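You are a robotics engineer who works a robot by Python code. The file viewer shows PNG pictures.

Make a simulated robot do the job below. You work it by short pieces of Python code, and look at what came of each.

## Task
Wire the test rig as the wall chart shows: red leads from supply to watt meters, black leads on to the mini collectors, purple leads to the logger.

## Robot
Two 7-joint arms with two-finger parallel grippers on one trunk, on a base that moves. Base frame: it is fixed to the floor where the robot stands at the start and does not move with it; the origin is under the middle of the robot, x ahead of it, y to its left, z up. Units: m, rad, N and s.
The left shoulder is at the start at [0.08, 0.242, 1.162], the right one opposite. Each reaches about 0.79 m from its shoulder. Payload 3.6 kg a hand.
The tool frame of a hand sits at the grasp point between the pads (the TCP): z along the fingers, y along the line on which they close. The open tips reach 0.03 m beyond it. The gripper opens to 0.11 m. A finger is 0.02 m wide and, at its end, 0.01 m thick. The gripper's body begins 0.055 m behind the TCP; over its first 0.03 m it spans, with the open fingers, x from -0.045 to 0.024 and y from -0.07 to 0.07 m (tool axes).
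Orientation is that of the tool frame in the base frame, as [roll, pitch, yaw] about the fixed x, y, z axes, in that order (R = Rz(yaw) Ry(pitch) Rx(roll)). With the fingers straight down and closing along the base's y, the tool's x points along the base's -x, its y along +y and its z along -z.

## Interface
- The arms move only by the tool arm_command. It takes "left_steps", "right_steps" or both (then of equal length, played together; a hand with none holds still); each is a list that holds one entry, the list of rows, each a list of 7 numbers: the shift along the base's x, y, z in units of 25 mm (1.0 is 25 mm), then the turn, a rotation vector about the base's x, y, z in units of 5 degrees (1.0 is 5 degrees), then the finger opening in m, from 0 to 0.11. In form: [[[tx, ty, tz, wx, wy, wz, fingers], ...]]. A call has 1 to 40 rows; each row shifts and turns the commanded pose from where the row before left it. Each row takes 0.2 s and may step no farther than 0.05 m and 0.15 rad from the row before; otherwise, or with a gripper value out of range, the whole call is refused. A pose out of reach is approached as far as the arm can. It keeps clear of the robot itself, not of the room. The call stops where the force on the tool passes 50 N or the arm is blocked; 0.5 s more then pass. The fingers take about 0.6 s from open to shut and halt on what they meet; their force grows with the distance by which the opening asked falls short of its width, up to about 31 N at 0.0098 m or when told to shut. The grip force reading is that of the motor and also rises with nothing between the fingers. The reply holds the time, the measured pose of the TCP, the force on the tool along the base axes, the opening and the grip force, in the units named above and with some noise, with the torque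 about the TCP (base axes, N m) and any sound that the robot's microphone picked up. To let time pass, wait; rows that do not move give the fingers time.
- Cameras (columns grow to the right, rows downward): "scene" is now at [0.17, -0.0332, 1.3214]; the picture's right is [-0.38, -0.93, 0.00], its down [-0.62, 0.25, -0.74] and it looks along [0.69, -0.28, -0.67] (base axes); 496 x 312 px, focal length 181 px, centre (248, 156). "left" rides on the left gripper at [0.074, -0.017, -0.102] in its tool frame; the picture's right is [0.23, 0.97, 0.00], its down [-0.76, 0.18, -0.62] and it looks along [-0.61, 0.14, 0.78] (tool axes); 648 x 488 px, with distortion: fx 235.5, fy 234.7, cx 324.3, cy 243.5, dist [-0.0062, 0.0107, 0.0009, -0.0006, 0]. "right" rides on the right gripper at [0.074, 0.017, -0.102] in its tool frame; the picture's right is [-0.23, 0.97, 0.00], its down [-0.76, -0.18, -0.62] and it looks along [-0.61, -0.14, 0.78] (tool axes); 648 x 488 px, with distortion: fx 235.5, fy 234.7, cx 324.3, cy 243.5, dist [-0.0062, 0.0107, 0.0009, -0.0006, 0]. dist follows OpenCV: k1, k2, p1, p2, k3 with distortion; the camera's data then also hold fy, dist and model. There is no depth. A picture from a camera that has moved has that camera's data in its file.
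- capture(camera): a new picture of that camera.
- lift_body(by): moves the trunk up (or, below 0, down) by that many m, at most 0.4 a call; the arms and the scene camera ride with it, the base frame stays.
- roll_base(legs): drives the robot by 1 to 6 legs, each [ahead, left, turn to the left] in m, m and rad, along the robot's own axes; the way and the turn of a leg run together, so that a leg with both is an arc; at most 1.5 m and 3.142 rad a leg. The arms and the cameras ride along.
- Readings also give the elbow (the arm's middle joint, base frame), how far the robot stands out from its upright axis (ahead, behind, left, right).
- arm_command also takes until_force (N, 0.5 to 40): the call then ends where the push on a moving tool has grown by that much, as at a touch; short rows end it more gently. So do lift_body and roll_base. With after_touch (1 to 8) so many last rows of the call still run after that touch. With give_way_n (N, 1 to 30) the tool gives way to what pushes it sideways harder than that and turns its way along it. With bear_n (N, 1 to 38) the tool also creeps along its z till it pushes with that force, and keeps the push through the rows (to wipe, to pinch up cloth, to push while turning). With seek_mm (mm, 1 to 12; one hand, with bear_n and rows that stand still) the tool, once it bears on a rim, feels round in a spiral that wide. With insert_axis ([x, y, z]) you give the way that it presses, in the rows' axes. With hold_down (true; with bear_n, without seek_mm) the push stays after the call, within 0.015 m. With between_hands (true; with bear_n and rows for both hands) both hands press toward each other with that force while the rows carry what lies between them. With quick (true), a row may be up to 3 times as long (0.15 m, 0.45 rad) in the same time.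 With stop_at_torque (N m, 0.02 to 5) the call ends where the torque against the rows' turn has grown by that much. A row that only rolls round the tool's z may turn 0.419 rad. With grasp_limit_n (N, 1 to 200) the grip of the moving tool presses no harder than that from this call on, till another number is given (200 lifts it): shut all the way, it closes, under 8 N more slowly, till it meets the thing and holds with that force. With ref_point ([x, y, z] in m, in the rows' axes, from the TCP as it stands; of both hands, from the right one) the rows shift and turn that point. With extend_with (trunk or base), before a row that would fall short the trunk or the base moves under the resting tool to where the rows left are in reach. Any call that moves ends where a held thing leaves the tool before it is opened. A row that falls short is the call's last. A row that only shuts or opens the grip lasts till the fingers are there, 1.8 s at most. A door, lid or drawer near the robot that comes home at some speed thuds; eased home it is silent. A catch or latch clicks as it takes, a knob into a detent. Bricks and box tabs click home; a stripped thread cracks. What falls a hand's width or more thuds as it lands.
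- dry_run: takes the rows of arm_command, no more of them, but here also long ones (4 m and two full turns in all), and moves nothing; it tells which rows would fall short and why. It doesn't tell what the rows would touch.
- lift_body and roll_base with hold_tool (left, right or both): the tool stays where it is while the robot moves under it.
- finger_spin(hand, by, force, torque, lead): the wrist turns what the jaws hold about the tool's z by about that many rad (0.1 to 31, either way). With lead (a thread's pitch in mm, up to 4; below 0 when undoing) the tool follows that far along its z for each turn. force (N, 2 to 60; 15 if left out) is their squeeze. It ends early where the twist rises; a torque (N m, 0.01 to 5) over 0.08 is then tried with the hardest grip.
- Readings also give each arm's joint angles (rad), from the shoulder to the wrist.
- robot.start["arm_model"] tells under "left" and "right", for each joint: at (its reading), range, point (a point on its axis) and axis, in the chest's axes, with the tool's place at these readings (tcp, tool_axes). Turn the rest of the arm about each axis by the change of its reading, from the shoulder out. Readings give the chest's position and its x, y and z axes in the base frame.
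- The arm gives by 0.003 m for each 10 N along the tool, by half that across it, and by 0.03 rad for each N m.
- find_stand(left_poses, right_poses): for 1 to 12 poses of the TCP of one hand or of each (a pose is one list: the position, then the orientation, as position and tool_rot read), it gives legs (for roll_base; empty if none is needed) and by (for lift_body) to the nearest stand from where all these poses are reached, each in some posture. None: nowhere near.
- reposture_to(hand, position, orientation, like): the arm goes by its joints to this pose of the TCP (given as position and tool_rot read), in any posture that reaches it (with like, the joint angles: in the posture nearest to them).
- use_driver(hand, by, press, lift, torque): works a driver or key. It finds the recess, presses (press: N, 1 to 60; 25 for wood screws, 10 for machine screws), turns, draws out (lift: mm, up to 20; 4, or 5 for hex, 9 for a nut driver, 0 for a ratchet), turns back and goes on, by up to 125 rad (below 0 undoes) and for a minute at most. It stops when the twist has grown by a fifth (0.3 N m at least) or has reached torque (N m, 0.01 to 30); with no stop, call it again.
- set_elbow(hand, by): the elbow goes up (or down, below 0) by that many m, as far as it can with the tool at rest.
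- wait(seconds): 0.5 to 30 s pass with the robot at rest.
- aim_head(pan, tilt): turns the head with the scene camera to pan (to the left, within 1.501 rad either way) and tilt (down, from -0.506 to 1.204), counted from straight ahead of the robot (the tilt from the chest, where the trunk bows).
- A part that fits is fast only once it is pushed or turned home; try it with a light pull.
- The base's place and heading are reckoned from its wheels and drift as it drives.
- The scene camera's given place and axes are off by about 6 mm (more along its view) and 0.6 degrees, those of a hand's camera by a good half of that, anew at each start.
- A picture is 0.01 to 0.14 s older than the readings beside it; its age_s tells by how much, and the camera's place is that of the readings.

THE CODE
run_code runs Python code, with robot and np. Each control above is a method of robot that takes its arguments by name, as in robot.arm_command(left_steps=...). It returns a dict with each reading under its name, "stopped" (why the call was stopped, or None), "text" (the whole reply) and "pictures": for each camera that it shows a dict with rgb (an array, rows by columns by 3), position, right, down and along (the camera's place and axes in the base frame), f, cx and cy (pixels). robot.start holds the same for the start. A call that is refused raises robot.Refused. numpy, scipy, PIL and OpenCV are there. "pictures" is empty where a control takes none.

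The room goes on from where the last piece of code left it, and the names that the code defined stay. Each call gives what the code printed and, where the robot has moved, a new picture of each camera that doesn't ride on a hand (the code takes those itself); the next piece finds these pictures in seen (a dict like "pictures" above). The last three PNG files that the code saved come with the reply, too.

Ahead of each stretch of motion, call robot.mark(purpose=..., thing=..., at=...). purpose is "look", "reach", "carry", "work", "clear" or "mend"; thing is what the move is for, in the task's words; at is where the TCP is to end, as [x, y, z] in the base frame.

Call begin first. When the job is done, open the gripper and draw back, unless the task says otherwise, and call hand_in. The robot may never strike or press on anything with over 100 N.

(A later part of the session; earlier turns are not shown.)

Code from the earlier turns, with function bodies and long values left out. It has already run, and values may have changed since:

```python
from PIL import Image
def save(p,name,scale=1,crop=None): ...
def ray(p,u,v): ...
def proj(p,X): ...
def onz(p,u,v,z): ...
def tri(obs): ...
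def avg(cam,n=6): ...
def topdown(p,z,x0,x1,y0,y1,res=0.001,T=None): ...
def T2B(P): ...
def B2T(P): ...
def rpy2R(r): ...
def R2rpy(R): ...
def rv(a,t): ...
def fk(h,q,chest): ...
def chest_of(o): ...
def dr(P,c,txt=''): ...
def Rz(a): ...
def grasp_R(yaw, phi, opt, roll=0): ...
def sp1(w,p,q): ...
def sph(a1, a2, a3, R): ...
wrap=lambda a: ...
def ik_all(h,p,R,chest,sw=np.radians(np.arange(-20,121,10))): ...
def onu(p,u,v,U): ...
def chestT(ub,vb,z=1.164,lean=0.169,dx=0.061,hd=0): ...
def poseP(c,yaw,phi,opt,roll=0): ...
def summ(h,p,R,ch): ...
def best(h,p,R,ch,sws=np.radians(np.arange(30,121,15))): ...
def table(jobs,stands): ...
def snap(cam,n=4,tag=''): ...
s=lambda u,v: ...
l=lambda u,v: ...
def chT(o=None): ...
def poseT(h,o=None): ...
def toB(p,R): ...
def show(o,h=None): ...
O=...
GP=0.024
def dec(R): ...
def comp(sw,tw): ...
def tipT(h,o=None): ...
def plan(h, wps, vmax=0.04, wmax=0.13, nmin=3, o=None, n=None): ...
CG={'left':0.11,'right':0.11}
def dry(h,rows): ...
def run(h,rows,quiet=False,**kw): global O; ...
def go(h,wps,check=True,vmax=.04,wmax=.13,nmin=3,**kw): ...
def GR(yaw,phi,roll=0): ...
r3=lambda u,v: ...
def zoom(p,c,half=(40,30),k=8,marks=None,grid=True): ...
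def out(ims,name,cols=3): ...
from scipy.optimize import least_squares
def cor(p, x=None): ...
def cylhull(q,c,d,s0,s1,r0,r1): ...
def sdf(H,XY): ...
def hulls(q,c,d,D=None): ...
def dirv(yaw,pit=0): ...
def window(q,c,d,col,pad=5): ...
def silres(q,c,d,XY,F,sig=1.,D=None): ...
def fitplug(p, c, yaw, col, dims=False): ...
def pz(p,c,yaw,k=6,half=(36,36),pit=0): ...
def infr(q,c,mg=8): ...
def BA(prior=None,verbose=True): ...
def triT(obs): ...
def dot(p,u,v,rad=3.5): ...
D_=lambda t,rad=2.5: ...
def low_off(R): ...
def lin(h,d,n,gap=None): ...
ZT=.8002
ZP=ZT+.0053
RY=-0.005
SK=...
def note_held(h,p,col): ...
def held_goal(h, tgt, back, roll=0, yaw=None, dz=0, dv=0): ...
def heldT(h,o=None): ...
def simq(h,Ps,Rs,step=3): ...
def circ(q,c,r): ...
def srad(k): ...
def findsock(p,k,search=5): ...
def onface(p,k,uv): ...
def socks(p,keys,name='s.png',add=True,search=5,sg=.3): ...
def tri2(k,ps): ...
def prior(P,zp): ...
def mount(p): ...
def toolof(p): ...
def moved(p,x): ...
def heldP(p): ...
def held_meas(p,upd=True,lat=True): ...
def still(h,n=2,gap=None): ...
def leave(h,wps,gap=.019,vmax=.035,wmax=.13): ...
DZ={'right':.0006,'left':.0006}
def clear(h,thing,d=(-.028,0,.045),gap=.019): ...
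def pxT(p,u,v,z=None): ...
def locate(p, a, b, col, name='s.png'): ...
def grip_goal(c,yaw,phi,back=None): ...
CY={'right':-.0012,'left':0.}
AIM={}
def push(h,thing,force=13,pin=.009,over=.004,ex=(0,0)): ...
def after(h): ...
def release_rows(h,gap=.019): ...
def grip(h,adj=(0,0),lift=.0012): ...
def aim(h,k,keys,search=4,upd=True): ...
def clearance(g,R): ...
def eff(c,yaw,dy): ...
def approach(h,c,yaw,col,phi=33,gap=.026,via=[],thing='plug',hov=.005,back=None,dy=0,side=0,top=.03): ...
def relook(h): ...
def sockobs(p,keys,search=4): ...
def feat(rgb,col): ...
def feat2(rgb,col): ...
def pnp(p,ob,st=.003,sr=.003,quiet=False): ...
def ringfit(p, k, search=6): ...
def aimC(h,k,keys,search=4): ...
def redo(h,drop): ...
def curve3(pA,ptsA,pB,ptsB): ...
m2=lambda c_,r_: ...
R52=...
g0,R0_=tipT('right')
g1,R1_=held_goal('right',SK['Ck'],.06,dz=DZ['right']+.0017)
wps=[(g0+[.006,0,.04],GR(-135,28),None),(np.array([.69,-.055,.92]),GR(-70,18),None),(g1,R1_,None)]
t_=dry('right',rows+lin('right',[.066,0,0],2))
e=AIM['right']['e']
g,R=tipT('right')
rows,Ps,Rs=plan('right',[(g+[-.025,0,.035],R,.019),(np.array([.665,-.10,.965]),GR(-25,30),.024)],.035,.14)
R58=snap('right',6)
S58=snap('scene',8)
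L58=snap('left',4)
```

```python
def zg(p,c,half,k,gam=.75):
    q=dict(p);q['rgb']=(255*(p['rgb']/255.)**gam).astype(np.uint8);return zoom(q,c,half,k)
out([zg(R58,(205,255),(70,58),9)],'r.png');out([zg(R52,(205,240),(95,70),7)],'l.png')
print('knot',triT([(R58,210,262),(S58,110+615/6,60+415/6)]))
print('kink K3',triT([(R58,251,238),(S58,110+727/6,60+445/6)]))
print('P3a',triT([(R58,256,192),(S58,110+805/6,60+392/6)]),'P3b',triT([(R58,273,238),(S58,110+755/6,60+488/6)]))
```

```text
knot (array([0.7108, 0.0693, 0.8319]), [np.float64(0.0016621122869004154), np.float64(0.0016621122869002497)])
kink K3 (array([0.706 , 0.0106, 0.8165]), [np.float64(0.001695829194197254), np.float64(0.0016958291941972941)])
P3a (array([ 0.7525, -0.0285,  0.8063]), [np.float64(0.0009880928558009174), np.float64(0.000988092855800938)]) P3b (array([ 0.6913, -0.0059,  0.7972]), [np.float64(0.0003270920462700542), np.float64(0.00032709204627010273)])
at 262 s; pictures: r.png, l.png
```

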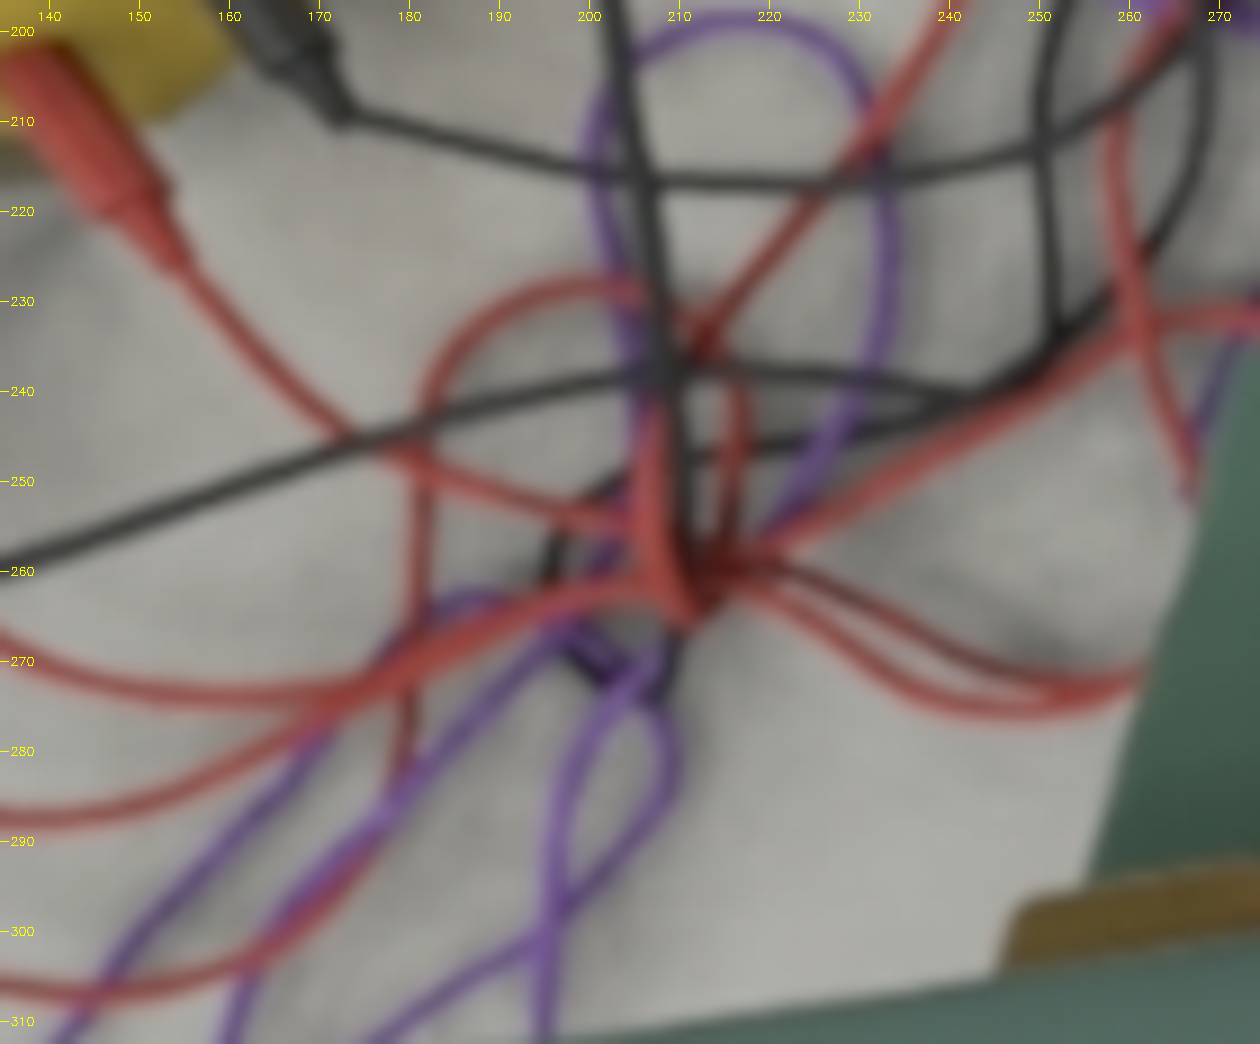

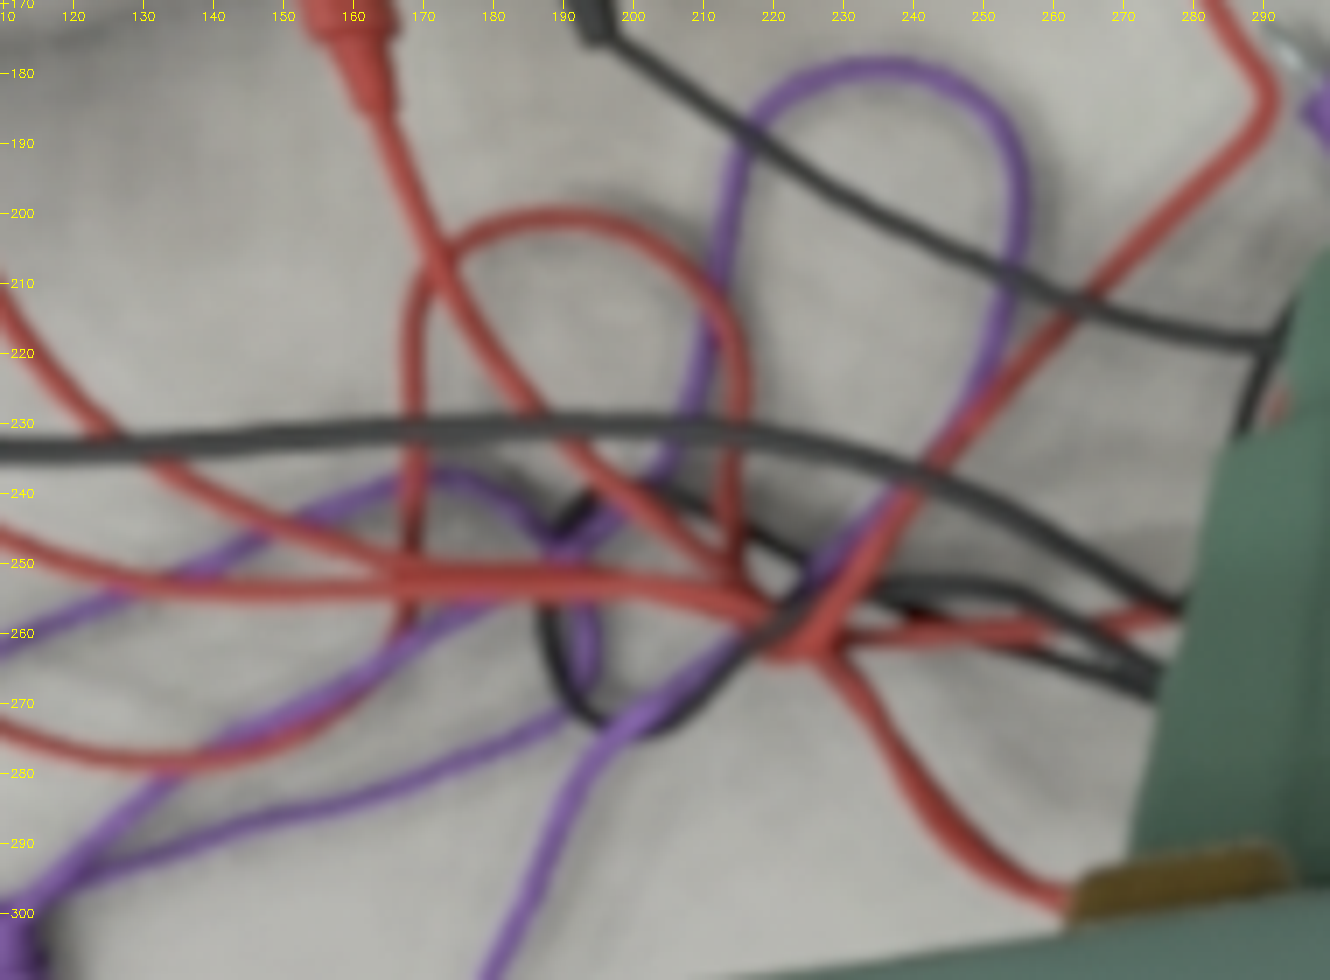

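```python
ch=chestT(.21,-.12,1.166,hd=np.radians(-17.5))
for h,k,rl in(('left','YD',-10),('left','GD',-10),('left','LA',-5),('left','LB',-10),('left','LC',-10),('right','BD',0),('right','LC',0),('right','LA',0),('right','GD',10)):
    p_,R=poseP(SK[k]-[.02,0,0],0,np.radians(35),'B',np.radians(rl));b=best(h,p_,R,ch);print(h,k,None if b is None else (round(b[2],2),b[1].round(2)))
b=best('left',*poseT('left'),ch);print(b)
robot.mark(purpose='reach',thing='purple leads and logger',at=O['left_position'])
O=robot.roll_base(legs=[[0.0,-0.02,-0.715]],hold_tool='left');show(O);print(O['robot x, y, heading'],O['stands out'])
O=robot.aim_head(pan=0.33,tilt=1.05)
S59=snap('scene',8);L59=snap('left',4);R59=snap('right',4);save(S59,'s.png',2.6);save(R59,'r.png',2)
```

```text
left YD (np.float64(0.45), array([ 0.42,  0.88, -0.46,  2.06,  0.95, -1.55, -1.64]))
left GD (np.float64(0.56), array([ 0.82,  0.7 , -0.93,  1.95,  0.92, -1.7 , -1.31]))
left LA (np.float64(0.58), array([ 1.33,  0.18, -1.49,  1.41,  1.08, -1.71, -1.  ]))
left LB (np.float64(0.52), array([ 1.34,  0.12, -1.5 ,  1.32,  1.03, -1.59, -1.  ]))
left LC (np.float64(0.4), array([ 1.35, -0.  , -1.51,  1.16,  1.03, -1.54, -1.04]))
right BD (np.float64(0.37), array([ 1.35, -0.03, -1.54,  1.25,  1.04, -1.39, -1.63]))
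right LC (np.float64(0.72), array([ 1.48,  0.32, -1.69,  1.43,  1.13, -1.15, -1.76]))
right LA (np.float64(0.56), array([ 1.33,  0.16, -1.49,  1.37,  1.04, -1.36, -1.73]))
right GD (np.float64(0.1), array([ 1.35, -0.3 , -1.59,  0.98,  1.04, -1.2 , -1.58]))
(np.float64(1.5707963267948966), array([ 1.5221,  1.7161, -1.308 ,  2.1078,  2.2263, -2.3371,  0.0452]), np.float64(0.40542071465586327), array([0.4387, 0.3894, 1.174 ]))
t=269.0 stopped=None
 left T[0.6687 0.2951 1.0028] F[-0.4 -0.1 -0.1] M[ 0.   -0.02 -0.04] gap 0.0262 grip 0.1 q[ 1.96  1.72 -1.7   2.1   2.25 -2.44  0.08]
 right T[ 0.5557 -0.4076  0.9881] F[0.1 0.5 0.6] M[-0.02  0.02  0.  ] gap 0.0229 grip 0.0 q[ 1.93  0.55 -1.81  2.27  2.13 -2.28  0.23]
[0.1636, -0.1802, -0.577] [0.451, 0.29, 0.617, 0.444]
at 270 s; pictures: scene, s.png, r.png
```

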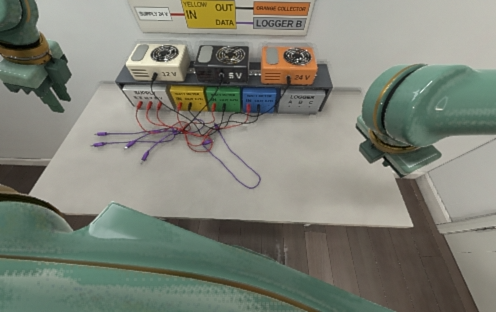

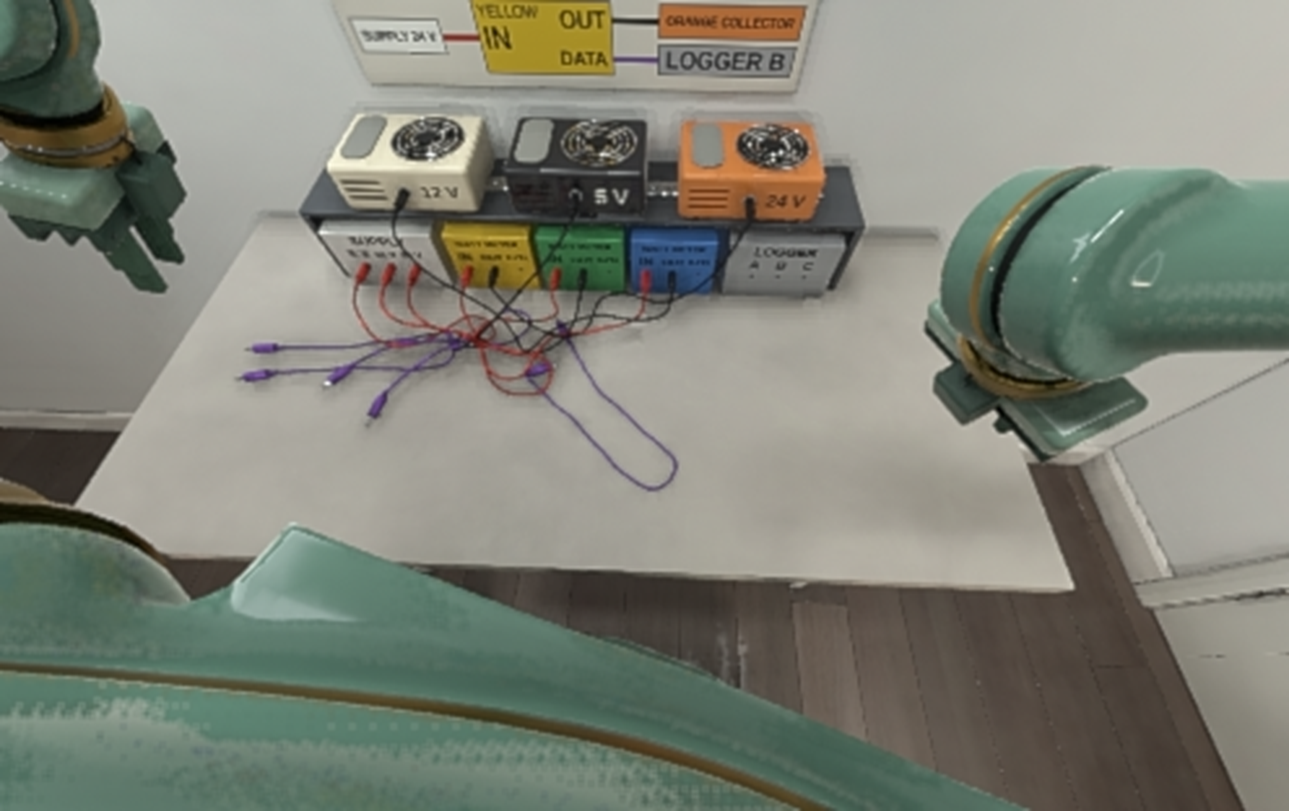

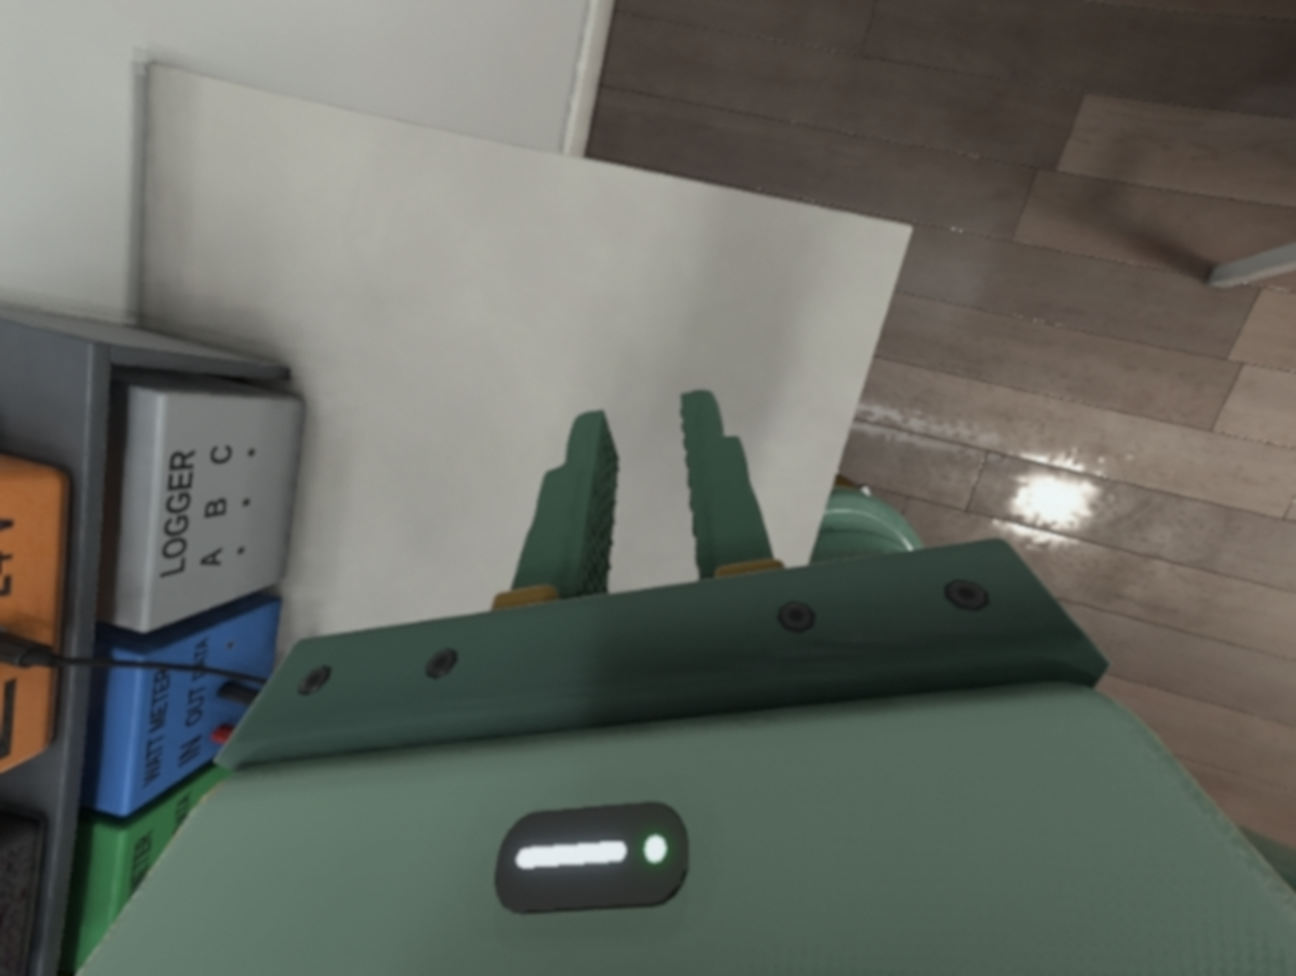

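```python
old=[];new=[]
for a,b in(((319.5,145),(319.3,167)),((353.5,150),(349.5,171))):
    A,B=pxT(L58,*a),pxT(L58,*b);f=fitplug(L58,A,np.arctan2(*(A-B)[1::-1]),'P',dims=True);f2=fitplug(L59,f[0],f[1],'P',dims=True)
    print(f[0],np.degrees(f[1]),f[3],'|',f2[0],np.degrees(f2[1]),f2[3],round(f2[2],2));old.append(f[0]-dirv(f[1])*f[3][0]/2);new.append(f2[0]-dirv(f2[1])*f2[3][0]/2)
for k,uv in(('LA',(120.3,275)),('LB',(123,251)),('LC',(125.6,226)),('BD',(115.3,322))):
    uv=dot(R59,*uv,2.5);X=pxT(moved(R59,np.array([0,0,-.0018,0,0,0])),*uv,SK[k][2]);print(k,X,SK[k]);old.append(SK[k]);new.append(X)
old,new=np.array(old)[:,:2],np.array(new)[:,:2]
so=least_squares(lambda x:((old-[.2,-.11])@Rz(x[2])[:2,:2].T+[.2,-.11]+x[:2]-new).ravel(),[0,0,0]);print(so.x,so.fun)
DR=so.x
out([pz(L59,f2[0],f2[1],9,(50,45))],'l.png')
for k,uv in(('LA',(289.2,106.2)),('LB',(299.2,106.6)),('LC',(309.2,107)),('YD',(200,103.3))): print(k,pxT(S59,*dot(S59,*uv,1.6),.8374))
```

```text
[0.6684 0.3492 0.8055] 103.33788740307409 [0.026  0.0052 0.0097 0.0036] | [0.6661 0.3515 0.8055] 103.64832972607834 [0.0265 0.0052 0.0097 0.0035] 0.07
[0.7115 0.3572 0.8055] 95.80536539628638 [0.0262 0.0052 0.0092 0.0037] | [0.7091 0.3595 0.8055] 96.06871096708873 [0.0254 0.0053 0.0103 0.0038] 0.07
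LA [ 0.8239 -0.272   0.8374] [ 0.8223 -0.2733  0.8374]
LB [ 0.8236 -0.3059  0.8374] [ 0.8221 -0.3073  0.8374]
LC [ 0.8235 -0.3398  0.8374] [ 0.822  -0.3413  0.8374]
BD [ 0.8242 -0.2022  0.8374] [ 0.8226 -0.2025  0.8374]
[ 0.0005 -0.0015  0.0053] [ 0.0003 -0.0011  0.0004 -0.0015 -0.0002  0.0005  0.      0.0004  0.0001  0.0003 -0.0006  0.0015]
LA [ 0.8222 -0.2709  0.8374]
LB [ 0.8231 -0.3051  0.8374]
LC [ 0.8238 -0.3395  0.8374]
YD [0.8235 0.0332 0.8374]
at 270 s; pictures: l.png
```

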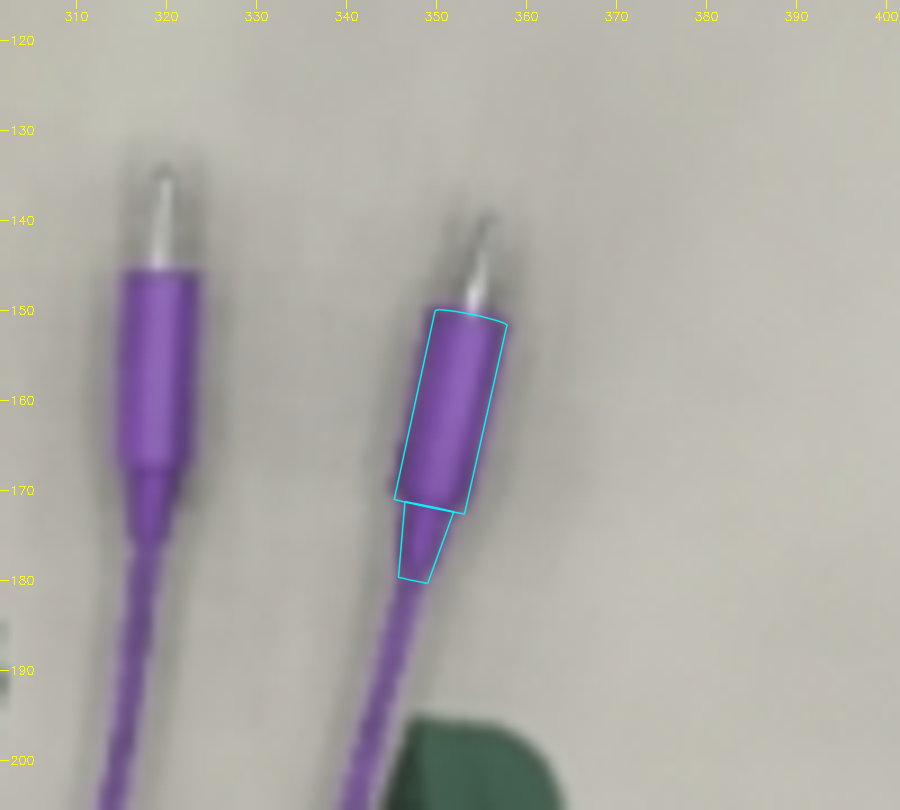

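```python
for k in list(SK): SK[k]=np.r_[(SK[k][:2]-[.2,-.11])@Rz(DR[2])[:2,:2].T+[.2,-.11]+DR[:2],SK[k][2]]
RY+=DR[2]
Image.fromarray(topdown(cor(S59),.802,0.48,0.86,-0.42,0.42,0.00065)).save('s.png')
lp=[pxT(S59,u/2.6-.3,v/2.6-.3,.802) for u,v in((640,485),(655,490),(668,484),(677,468))];print(np.array(lp))
ap=lp[2].copy();R=GR(-55,6);g=ap.copy();g[2]=ZT-low_off(R)
rows,Ps,Rs=plan('right',[(g+[0,0,.045],R,.03),(g+[0,0,.012],R,.028)],.035);t_=dry('right',rows);print(t_)
if 'every row' in t_:
    robot.mark(purpose='reach',thing='purple lead, free loop',at=T2B(g-GP*R[:,2]).tolist());run('right',rows)
    R60=snap('right');t,R=toolof(R60);g=t+GP*R[:,2];q=cor(R60);out([zoom(R60,(325,200),(90,70),5,[proj(q,[g[0],g[1],.802])])],'r.png')
```

```text
[[ 0.5426 -0.136   0.802 ]
 [ 0.5376 -0.1525  0.802 ]
 [ 0.5449 -0.1664  0.802 ]
 [ 0.5639 -0.1762  0.802 ]]
every row is in reach
t=273.4 stopped=None
 right T[ 0.5422 -0.1638  0.8432] F[-0.2  0.1  0.2] M[0.01 0.01 0.  ] gap 0.0287 grip 0.0 q[ 1.38 -0.01 -1.71  1.82  1.79 -1.98  0.04]
 | right joints allow a turn about the tool's z of: [2.967, -3.142]
at 273 s; pictures: scene, s.png, r.png
```

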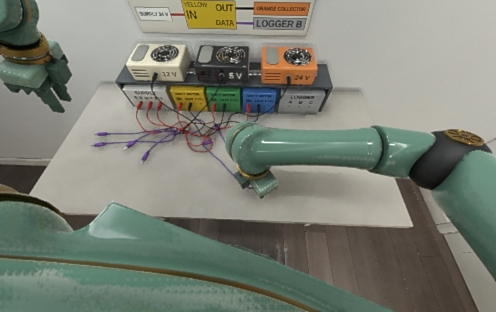

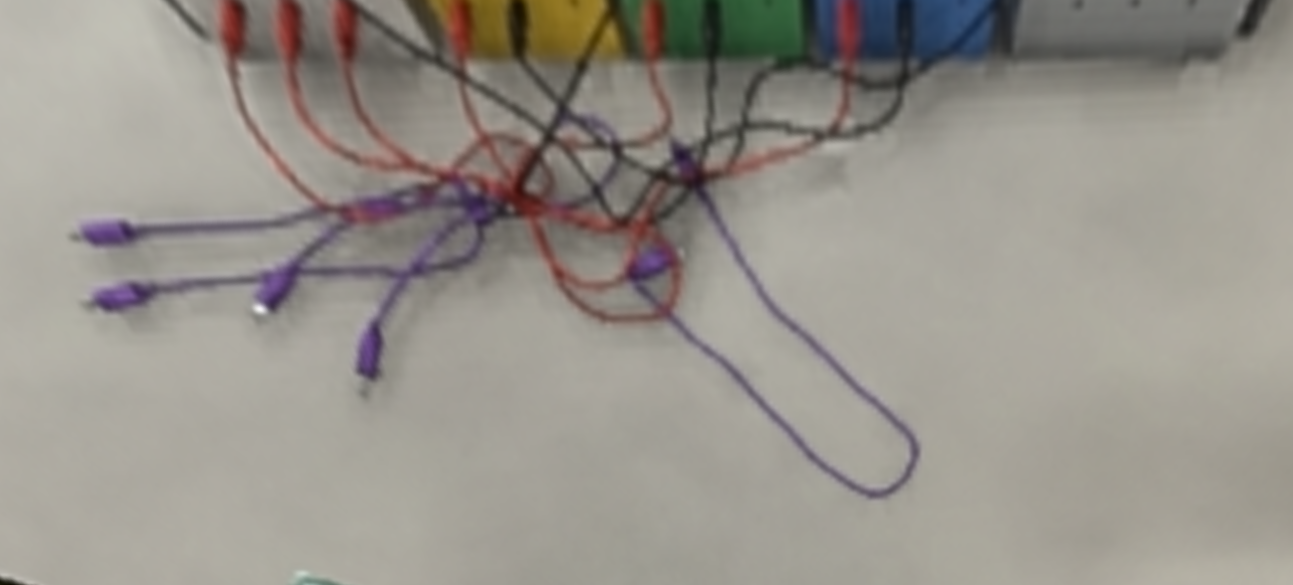

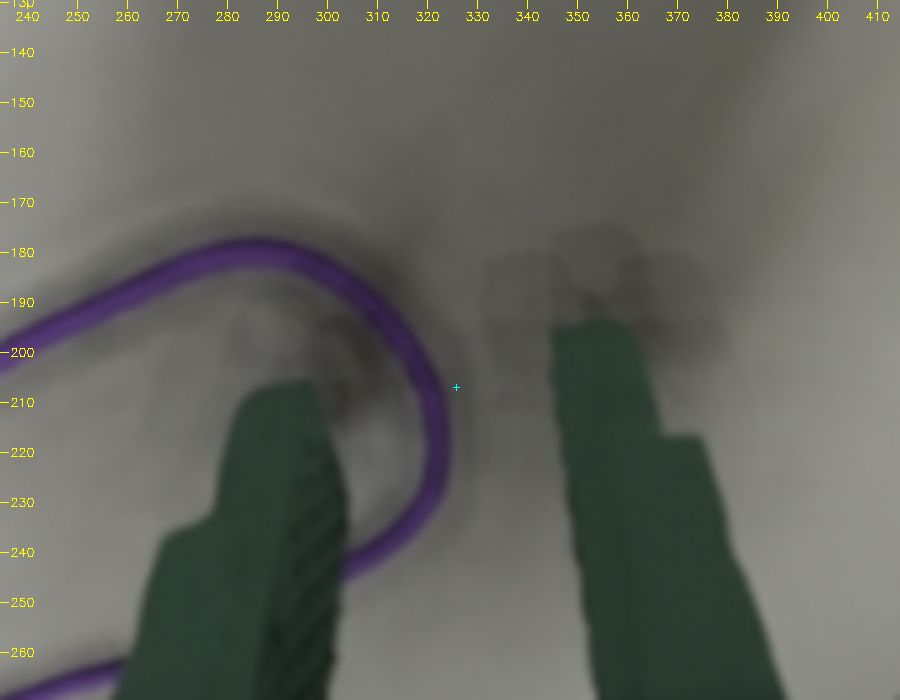

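```python
import inspect
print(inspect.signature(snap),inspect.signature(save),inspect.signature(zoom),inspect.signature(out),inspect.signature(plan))
pr=snap('right',3);pl=snap('left',3);ps=snap('scene',3)
save(pr,'r.png',2);save(pl,'l.png',2);save(ps,'s.png',3)
print(tipT('right')[0],tipT('left')[0],CG)
```

```text
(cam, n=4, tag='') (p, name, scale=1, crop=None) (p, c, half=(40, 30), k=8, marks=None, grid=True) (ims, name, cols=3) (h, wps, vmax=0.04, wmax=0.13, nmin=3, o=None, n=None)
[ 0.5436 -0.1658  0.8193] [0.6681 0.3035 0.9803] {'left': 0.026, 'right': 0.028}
at 273 s; pictures: r.png, l.png, s.png
```

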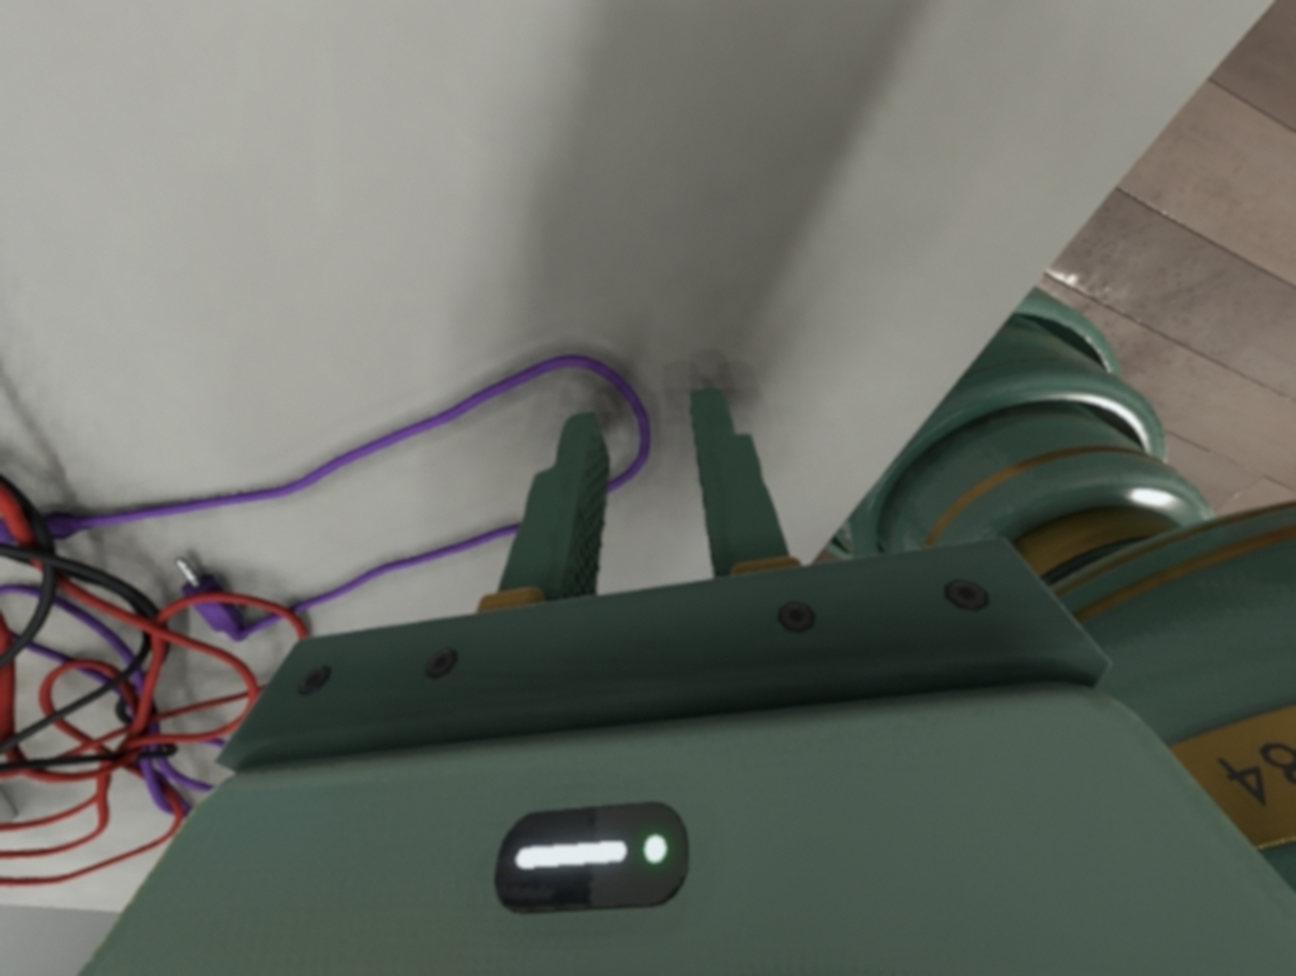

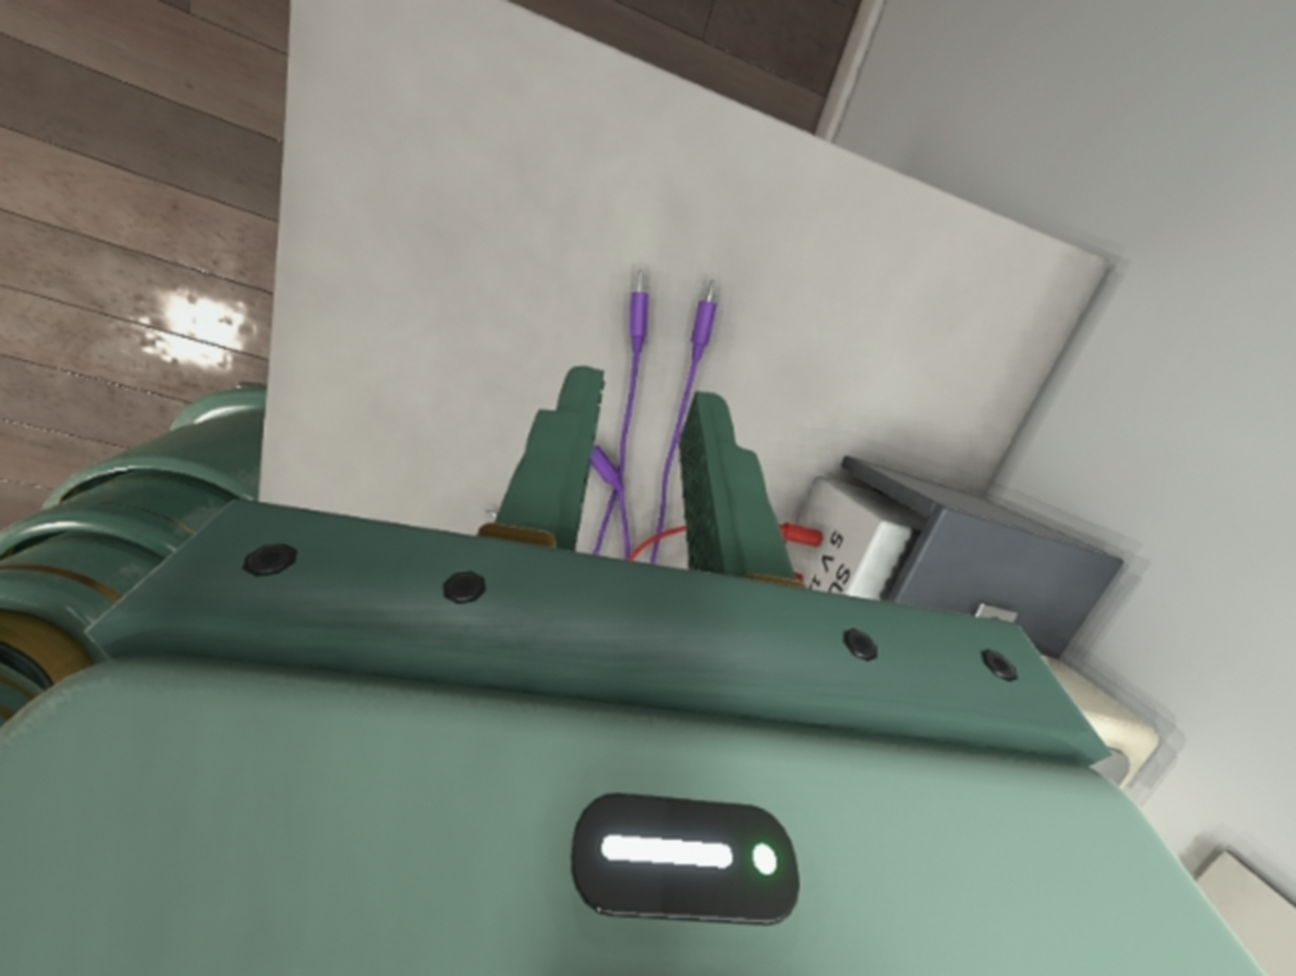

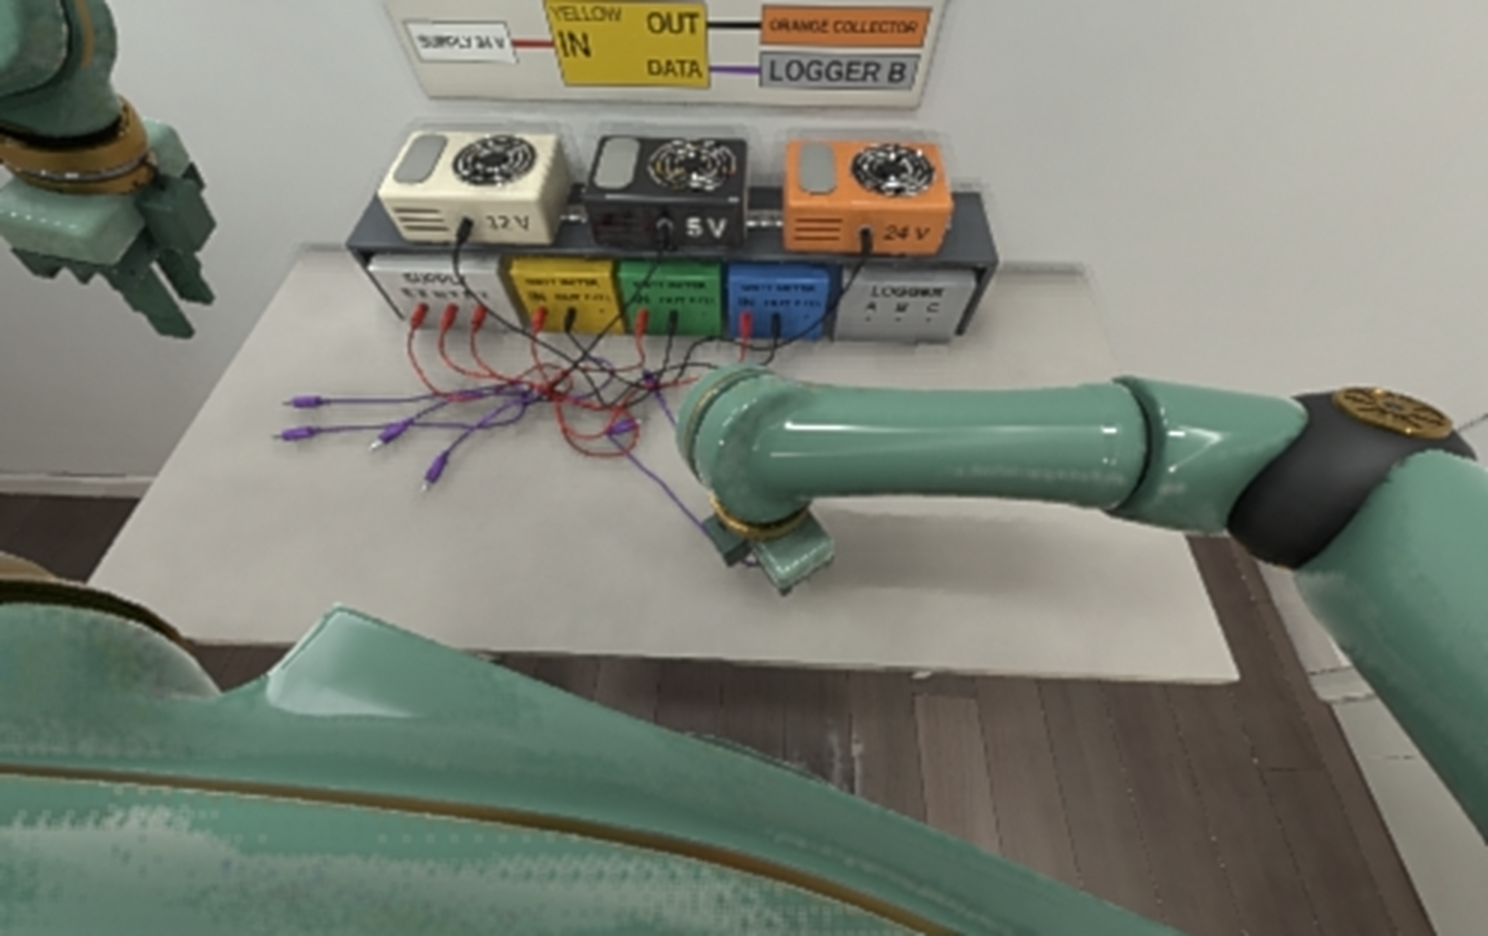

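```python
t,R=toolof(pr);g=t+GP*R[:,2];dzz=ZT-(g[2]+low_off(R));print(g,dzz,GP,CY)
q=cor(pr)
marks=[]
for s in(-1,1):
    P=np.array([t+R@[sx*.01,s*(.014+w),.03]+[0,0,dzz] for sx,w in[(-1,0),(1,0),(1,.01),(-1,.01),(-1,0)]])
    marks.append(proj(q,P))
out([zoom(pr,(310,210),(70,55),7,marks,False)],'r.png')
```

```text
[ 0.5433 -0.1639  0.8186] -0.0113878830840759 0.024 {'right': -0.001, 'left': 0.0008}
at 273 s; pictures: r.png
```

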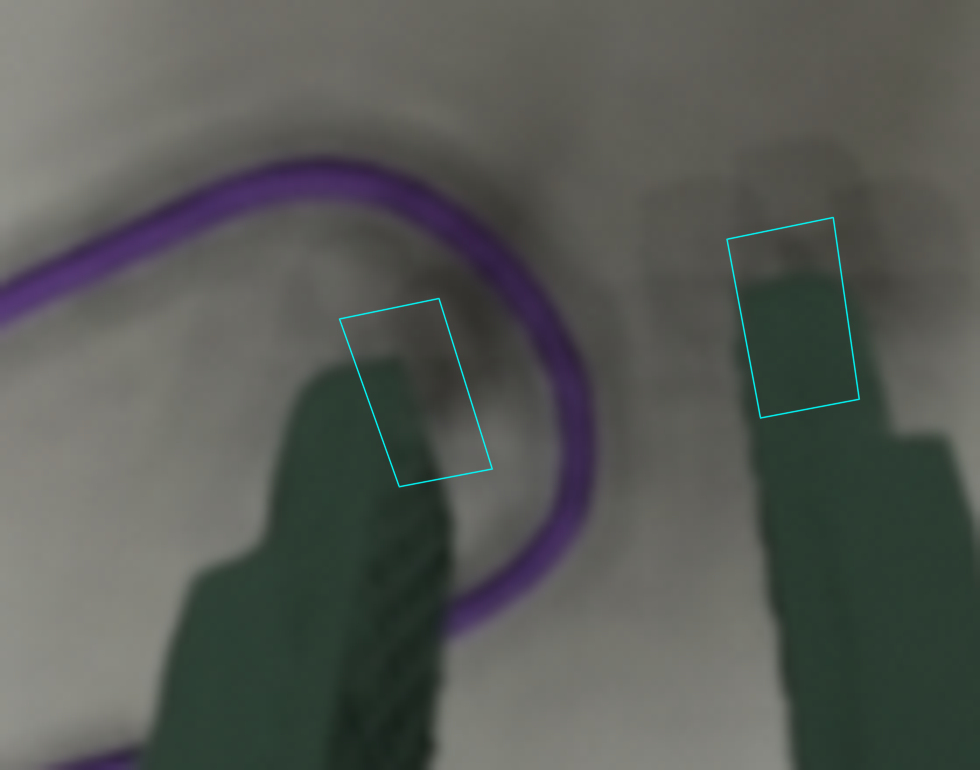

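```python
def follow(chain,path):
    C=np.array(chain,float);L=np.linalg.norm(np.diff(C,axis=0),axis=1)
    for p in path:
        C[0]=p
        for i in range(1,len(C)):
            d=C[i]-C[i-1];C[i]=C[i-1]+d/np.linalg.norm(d)*L[i-1]
    return C
def seg(pts,step=.002):
    pts=np.array(pts,float);s=np.r_[0,np.cumsum(np.linalg.norm(np.diff(pts,axis=0),axis=1))];t=np.linspace(0,s[-1],int(s[-1]/step)+2)
    return np.stack([np.interp(t,s,pts[:,k]) for k in range(pts.shape[1])],1)
for path in [[(.543,-.165),(.50,-.34)],[(.543,-.165),(.54,-.28),(.47,-.34)],[(.543,-.165),(.55,-.27),(.52,-.31),(.42,-.34)],[(.543,-.165),(.47,-.32)]]:
    for end in[(.7525,-.0285),(.69,-.006)]:
        C=follow(np.linspace((.543,-.165),end,3),seg(path));d=C[-1]-C[-2];C1=follow(np.linspace((.543,-.165),end,2),seg(path));d1=C1[-1]-C1[-2]
        print(path[-1],C[-1].round(3),'%.0f'%np.degrees(np.arctan2(d[1],d[0])),C1[-1].round(3),'%.0f'%np.degrees(np.arctan2(d1[1],d1[0])))
for yaw in(40,50,60,70):
    g,R=grip_goal(np.array([.63,-.15,ZP]),np.radians(yaw),33)
    rows,Ps,Rs=plan('right',[(np.array([.52,-.3,.9]),GR(-20,15),.026),(g+[0,0,.04],R,.026),(g,R,.026)])
    print(yaw,dry('right',rows)[:300])
```

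```text
(0.5, -0.34) [ 0.632 -0.13 ] 50 [ 0.646 -0.137] 54
(0.5, -0.34) [ 0.588 -0.143] 61 [ 0.597 -0.146] 63
(0.47, -0.34) [ 0.626 -0.145] 50 [ 0.636 -0.153] 48
(0.47, -0.34) [ 0.586 -0.157] 60 [ 0.592 -0.161] 56
(0.42, -0.34) [ 0.605 -0.173] 47 [ 0.61  -0.178] 40
(0.42, -0.34) [ 0.57  -0.187] 54 [ 0.572 -0.185] 46
(0.47, -0.32) [ 0.627 -0.127] 45 [ 0.636 -0.133] 48
(0.47, -0.32) [ 0.584 -0.136] 55 [ 0.589 -0.139] 57
40 every row is in reach
50 every row is in reach
60 every row is in reach
70 every row is in reach
at 273 s; pictures: scene
```

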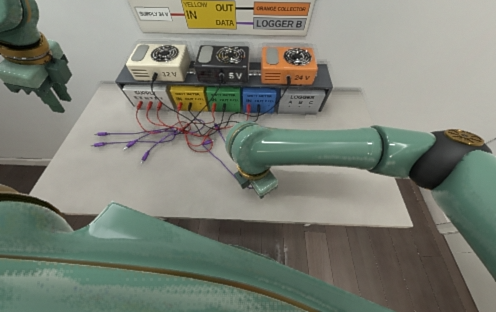

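```python
h='right';t,R=poseT(h);d=dirv(np.radians(-55+90))*.003
robot.mark(purpose='reach',thing='purple lead',at=T2B(t+d+[0,0,-.011]).tolist())
rows=lin(h,[d[0],d[1],-.004],1)+lin(h,[0,0,-.004],1)+lin(h,[0,0,-.008],8)+lin(h,[0,0,.001],1,.019)+still(h,1,0.)
run(h,rows,until_force=2.5,after_touch=2)
p=snap(h,3);out([zoom(p,(310,210),(70,55),6)],'r.png')
```

```text
t=276.1 stopped=None
 right T[ 0.5456 -0.1637  0.8316] F[ 0.3  0.1 -0.1] M[-0.01  0.03  0.03] gap 0.003 grip 31.2 q[ 1.35 -0.01 -1.7   1.79  1.76 -1.98  0.01]
 | right joints allow a turn about the tool's z of: [2.967, -3.142] | a touch in row 8; it went on from row 11
at 276 s; pictures: scene, r.png
```

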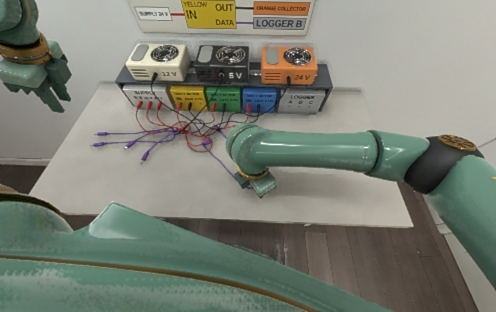

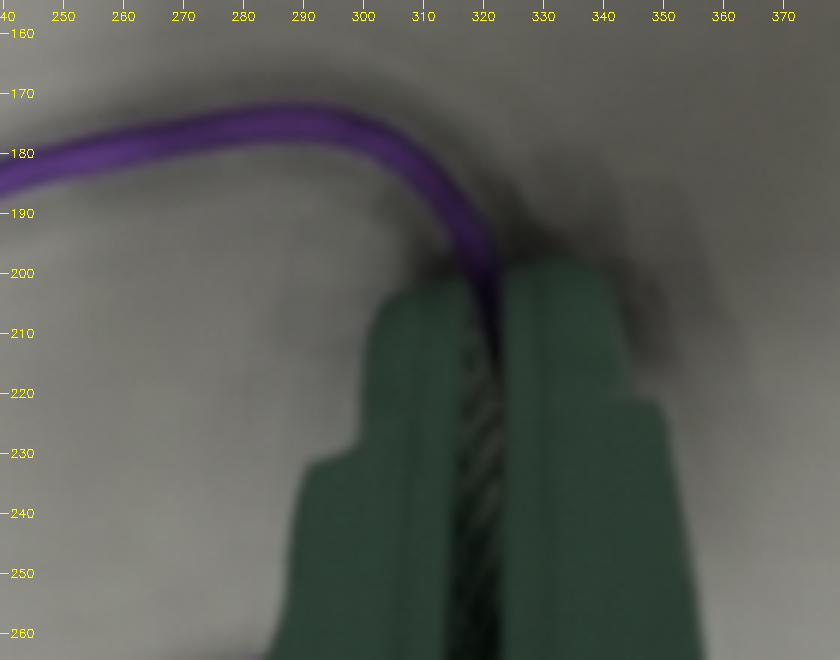

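```python
g,R=tipT(h);gg=np.array([.50,-.335,g[2]+.008]);R2=GR(-40,6)
rows,Ps,Rs=plan(h,[(g+[-.005,-.02,.008],None,0.),(gg,R2,0.)],vmax=.02)
print(dry(h,rows));robot.mark(purpose='work',thing='purple lead',at=T2B(Ps[-1]).tolist())
run(h,rows,until_force=4)
pr=snap(h,3);ps=snap('scene',3);save(pr,'r.png',2);save(ps,'s.png',5,(80,70,340,230))
```

```text
every row is in reach
t=283.8 stopped=None
 right T[ 0.4968 -0.3326  0.839 ] F[ 0.3  0.5 -0.2] M[ 0.   -0.02  0.  ] gap 0.003 grip 31.0 q[ 1.33  0.6  -1.69  2.28  1.63 -1.94 -0.41]
 | right joints allow a turn about the tool's z of: [3.316, -2.618]
at 284 s; pictures: scene, r.png, s.png
```

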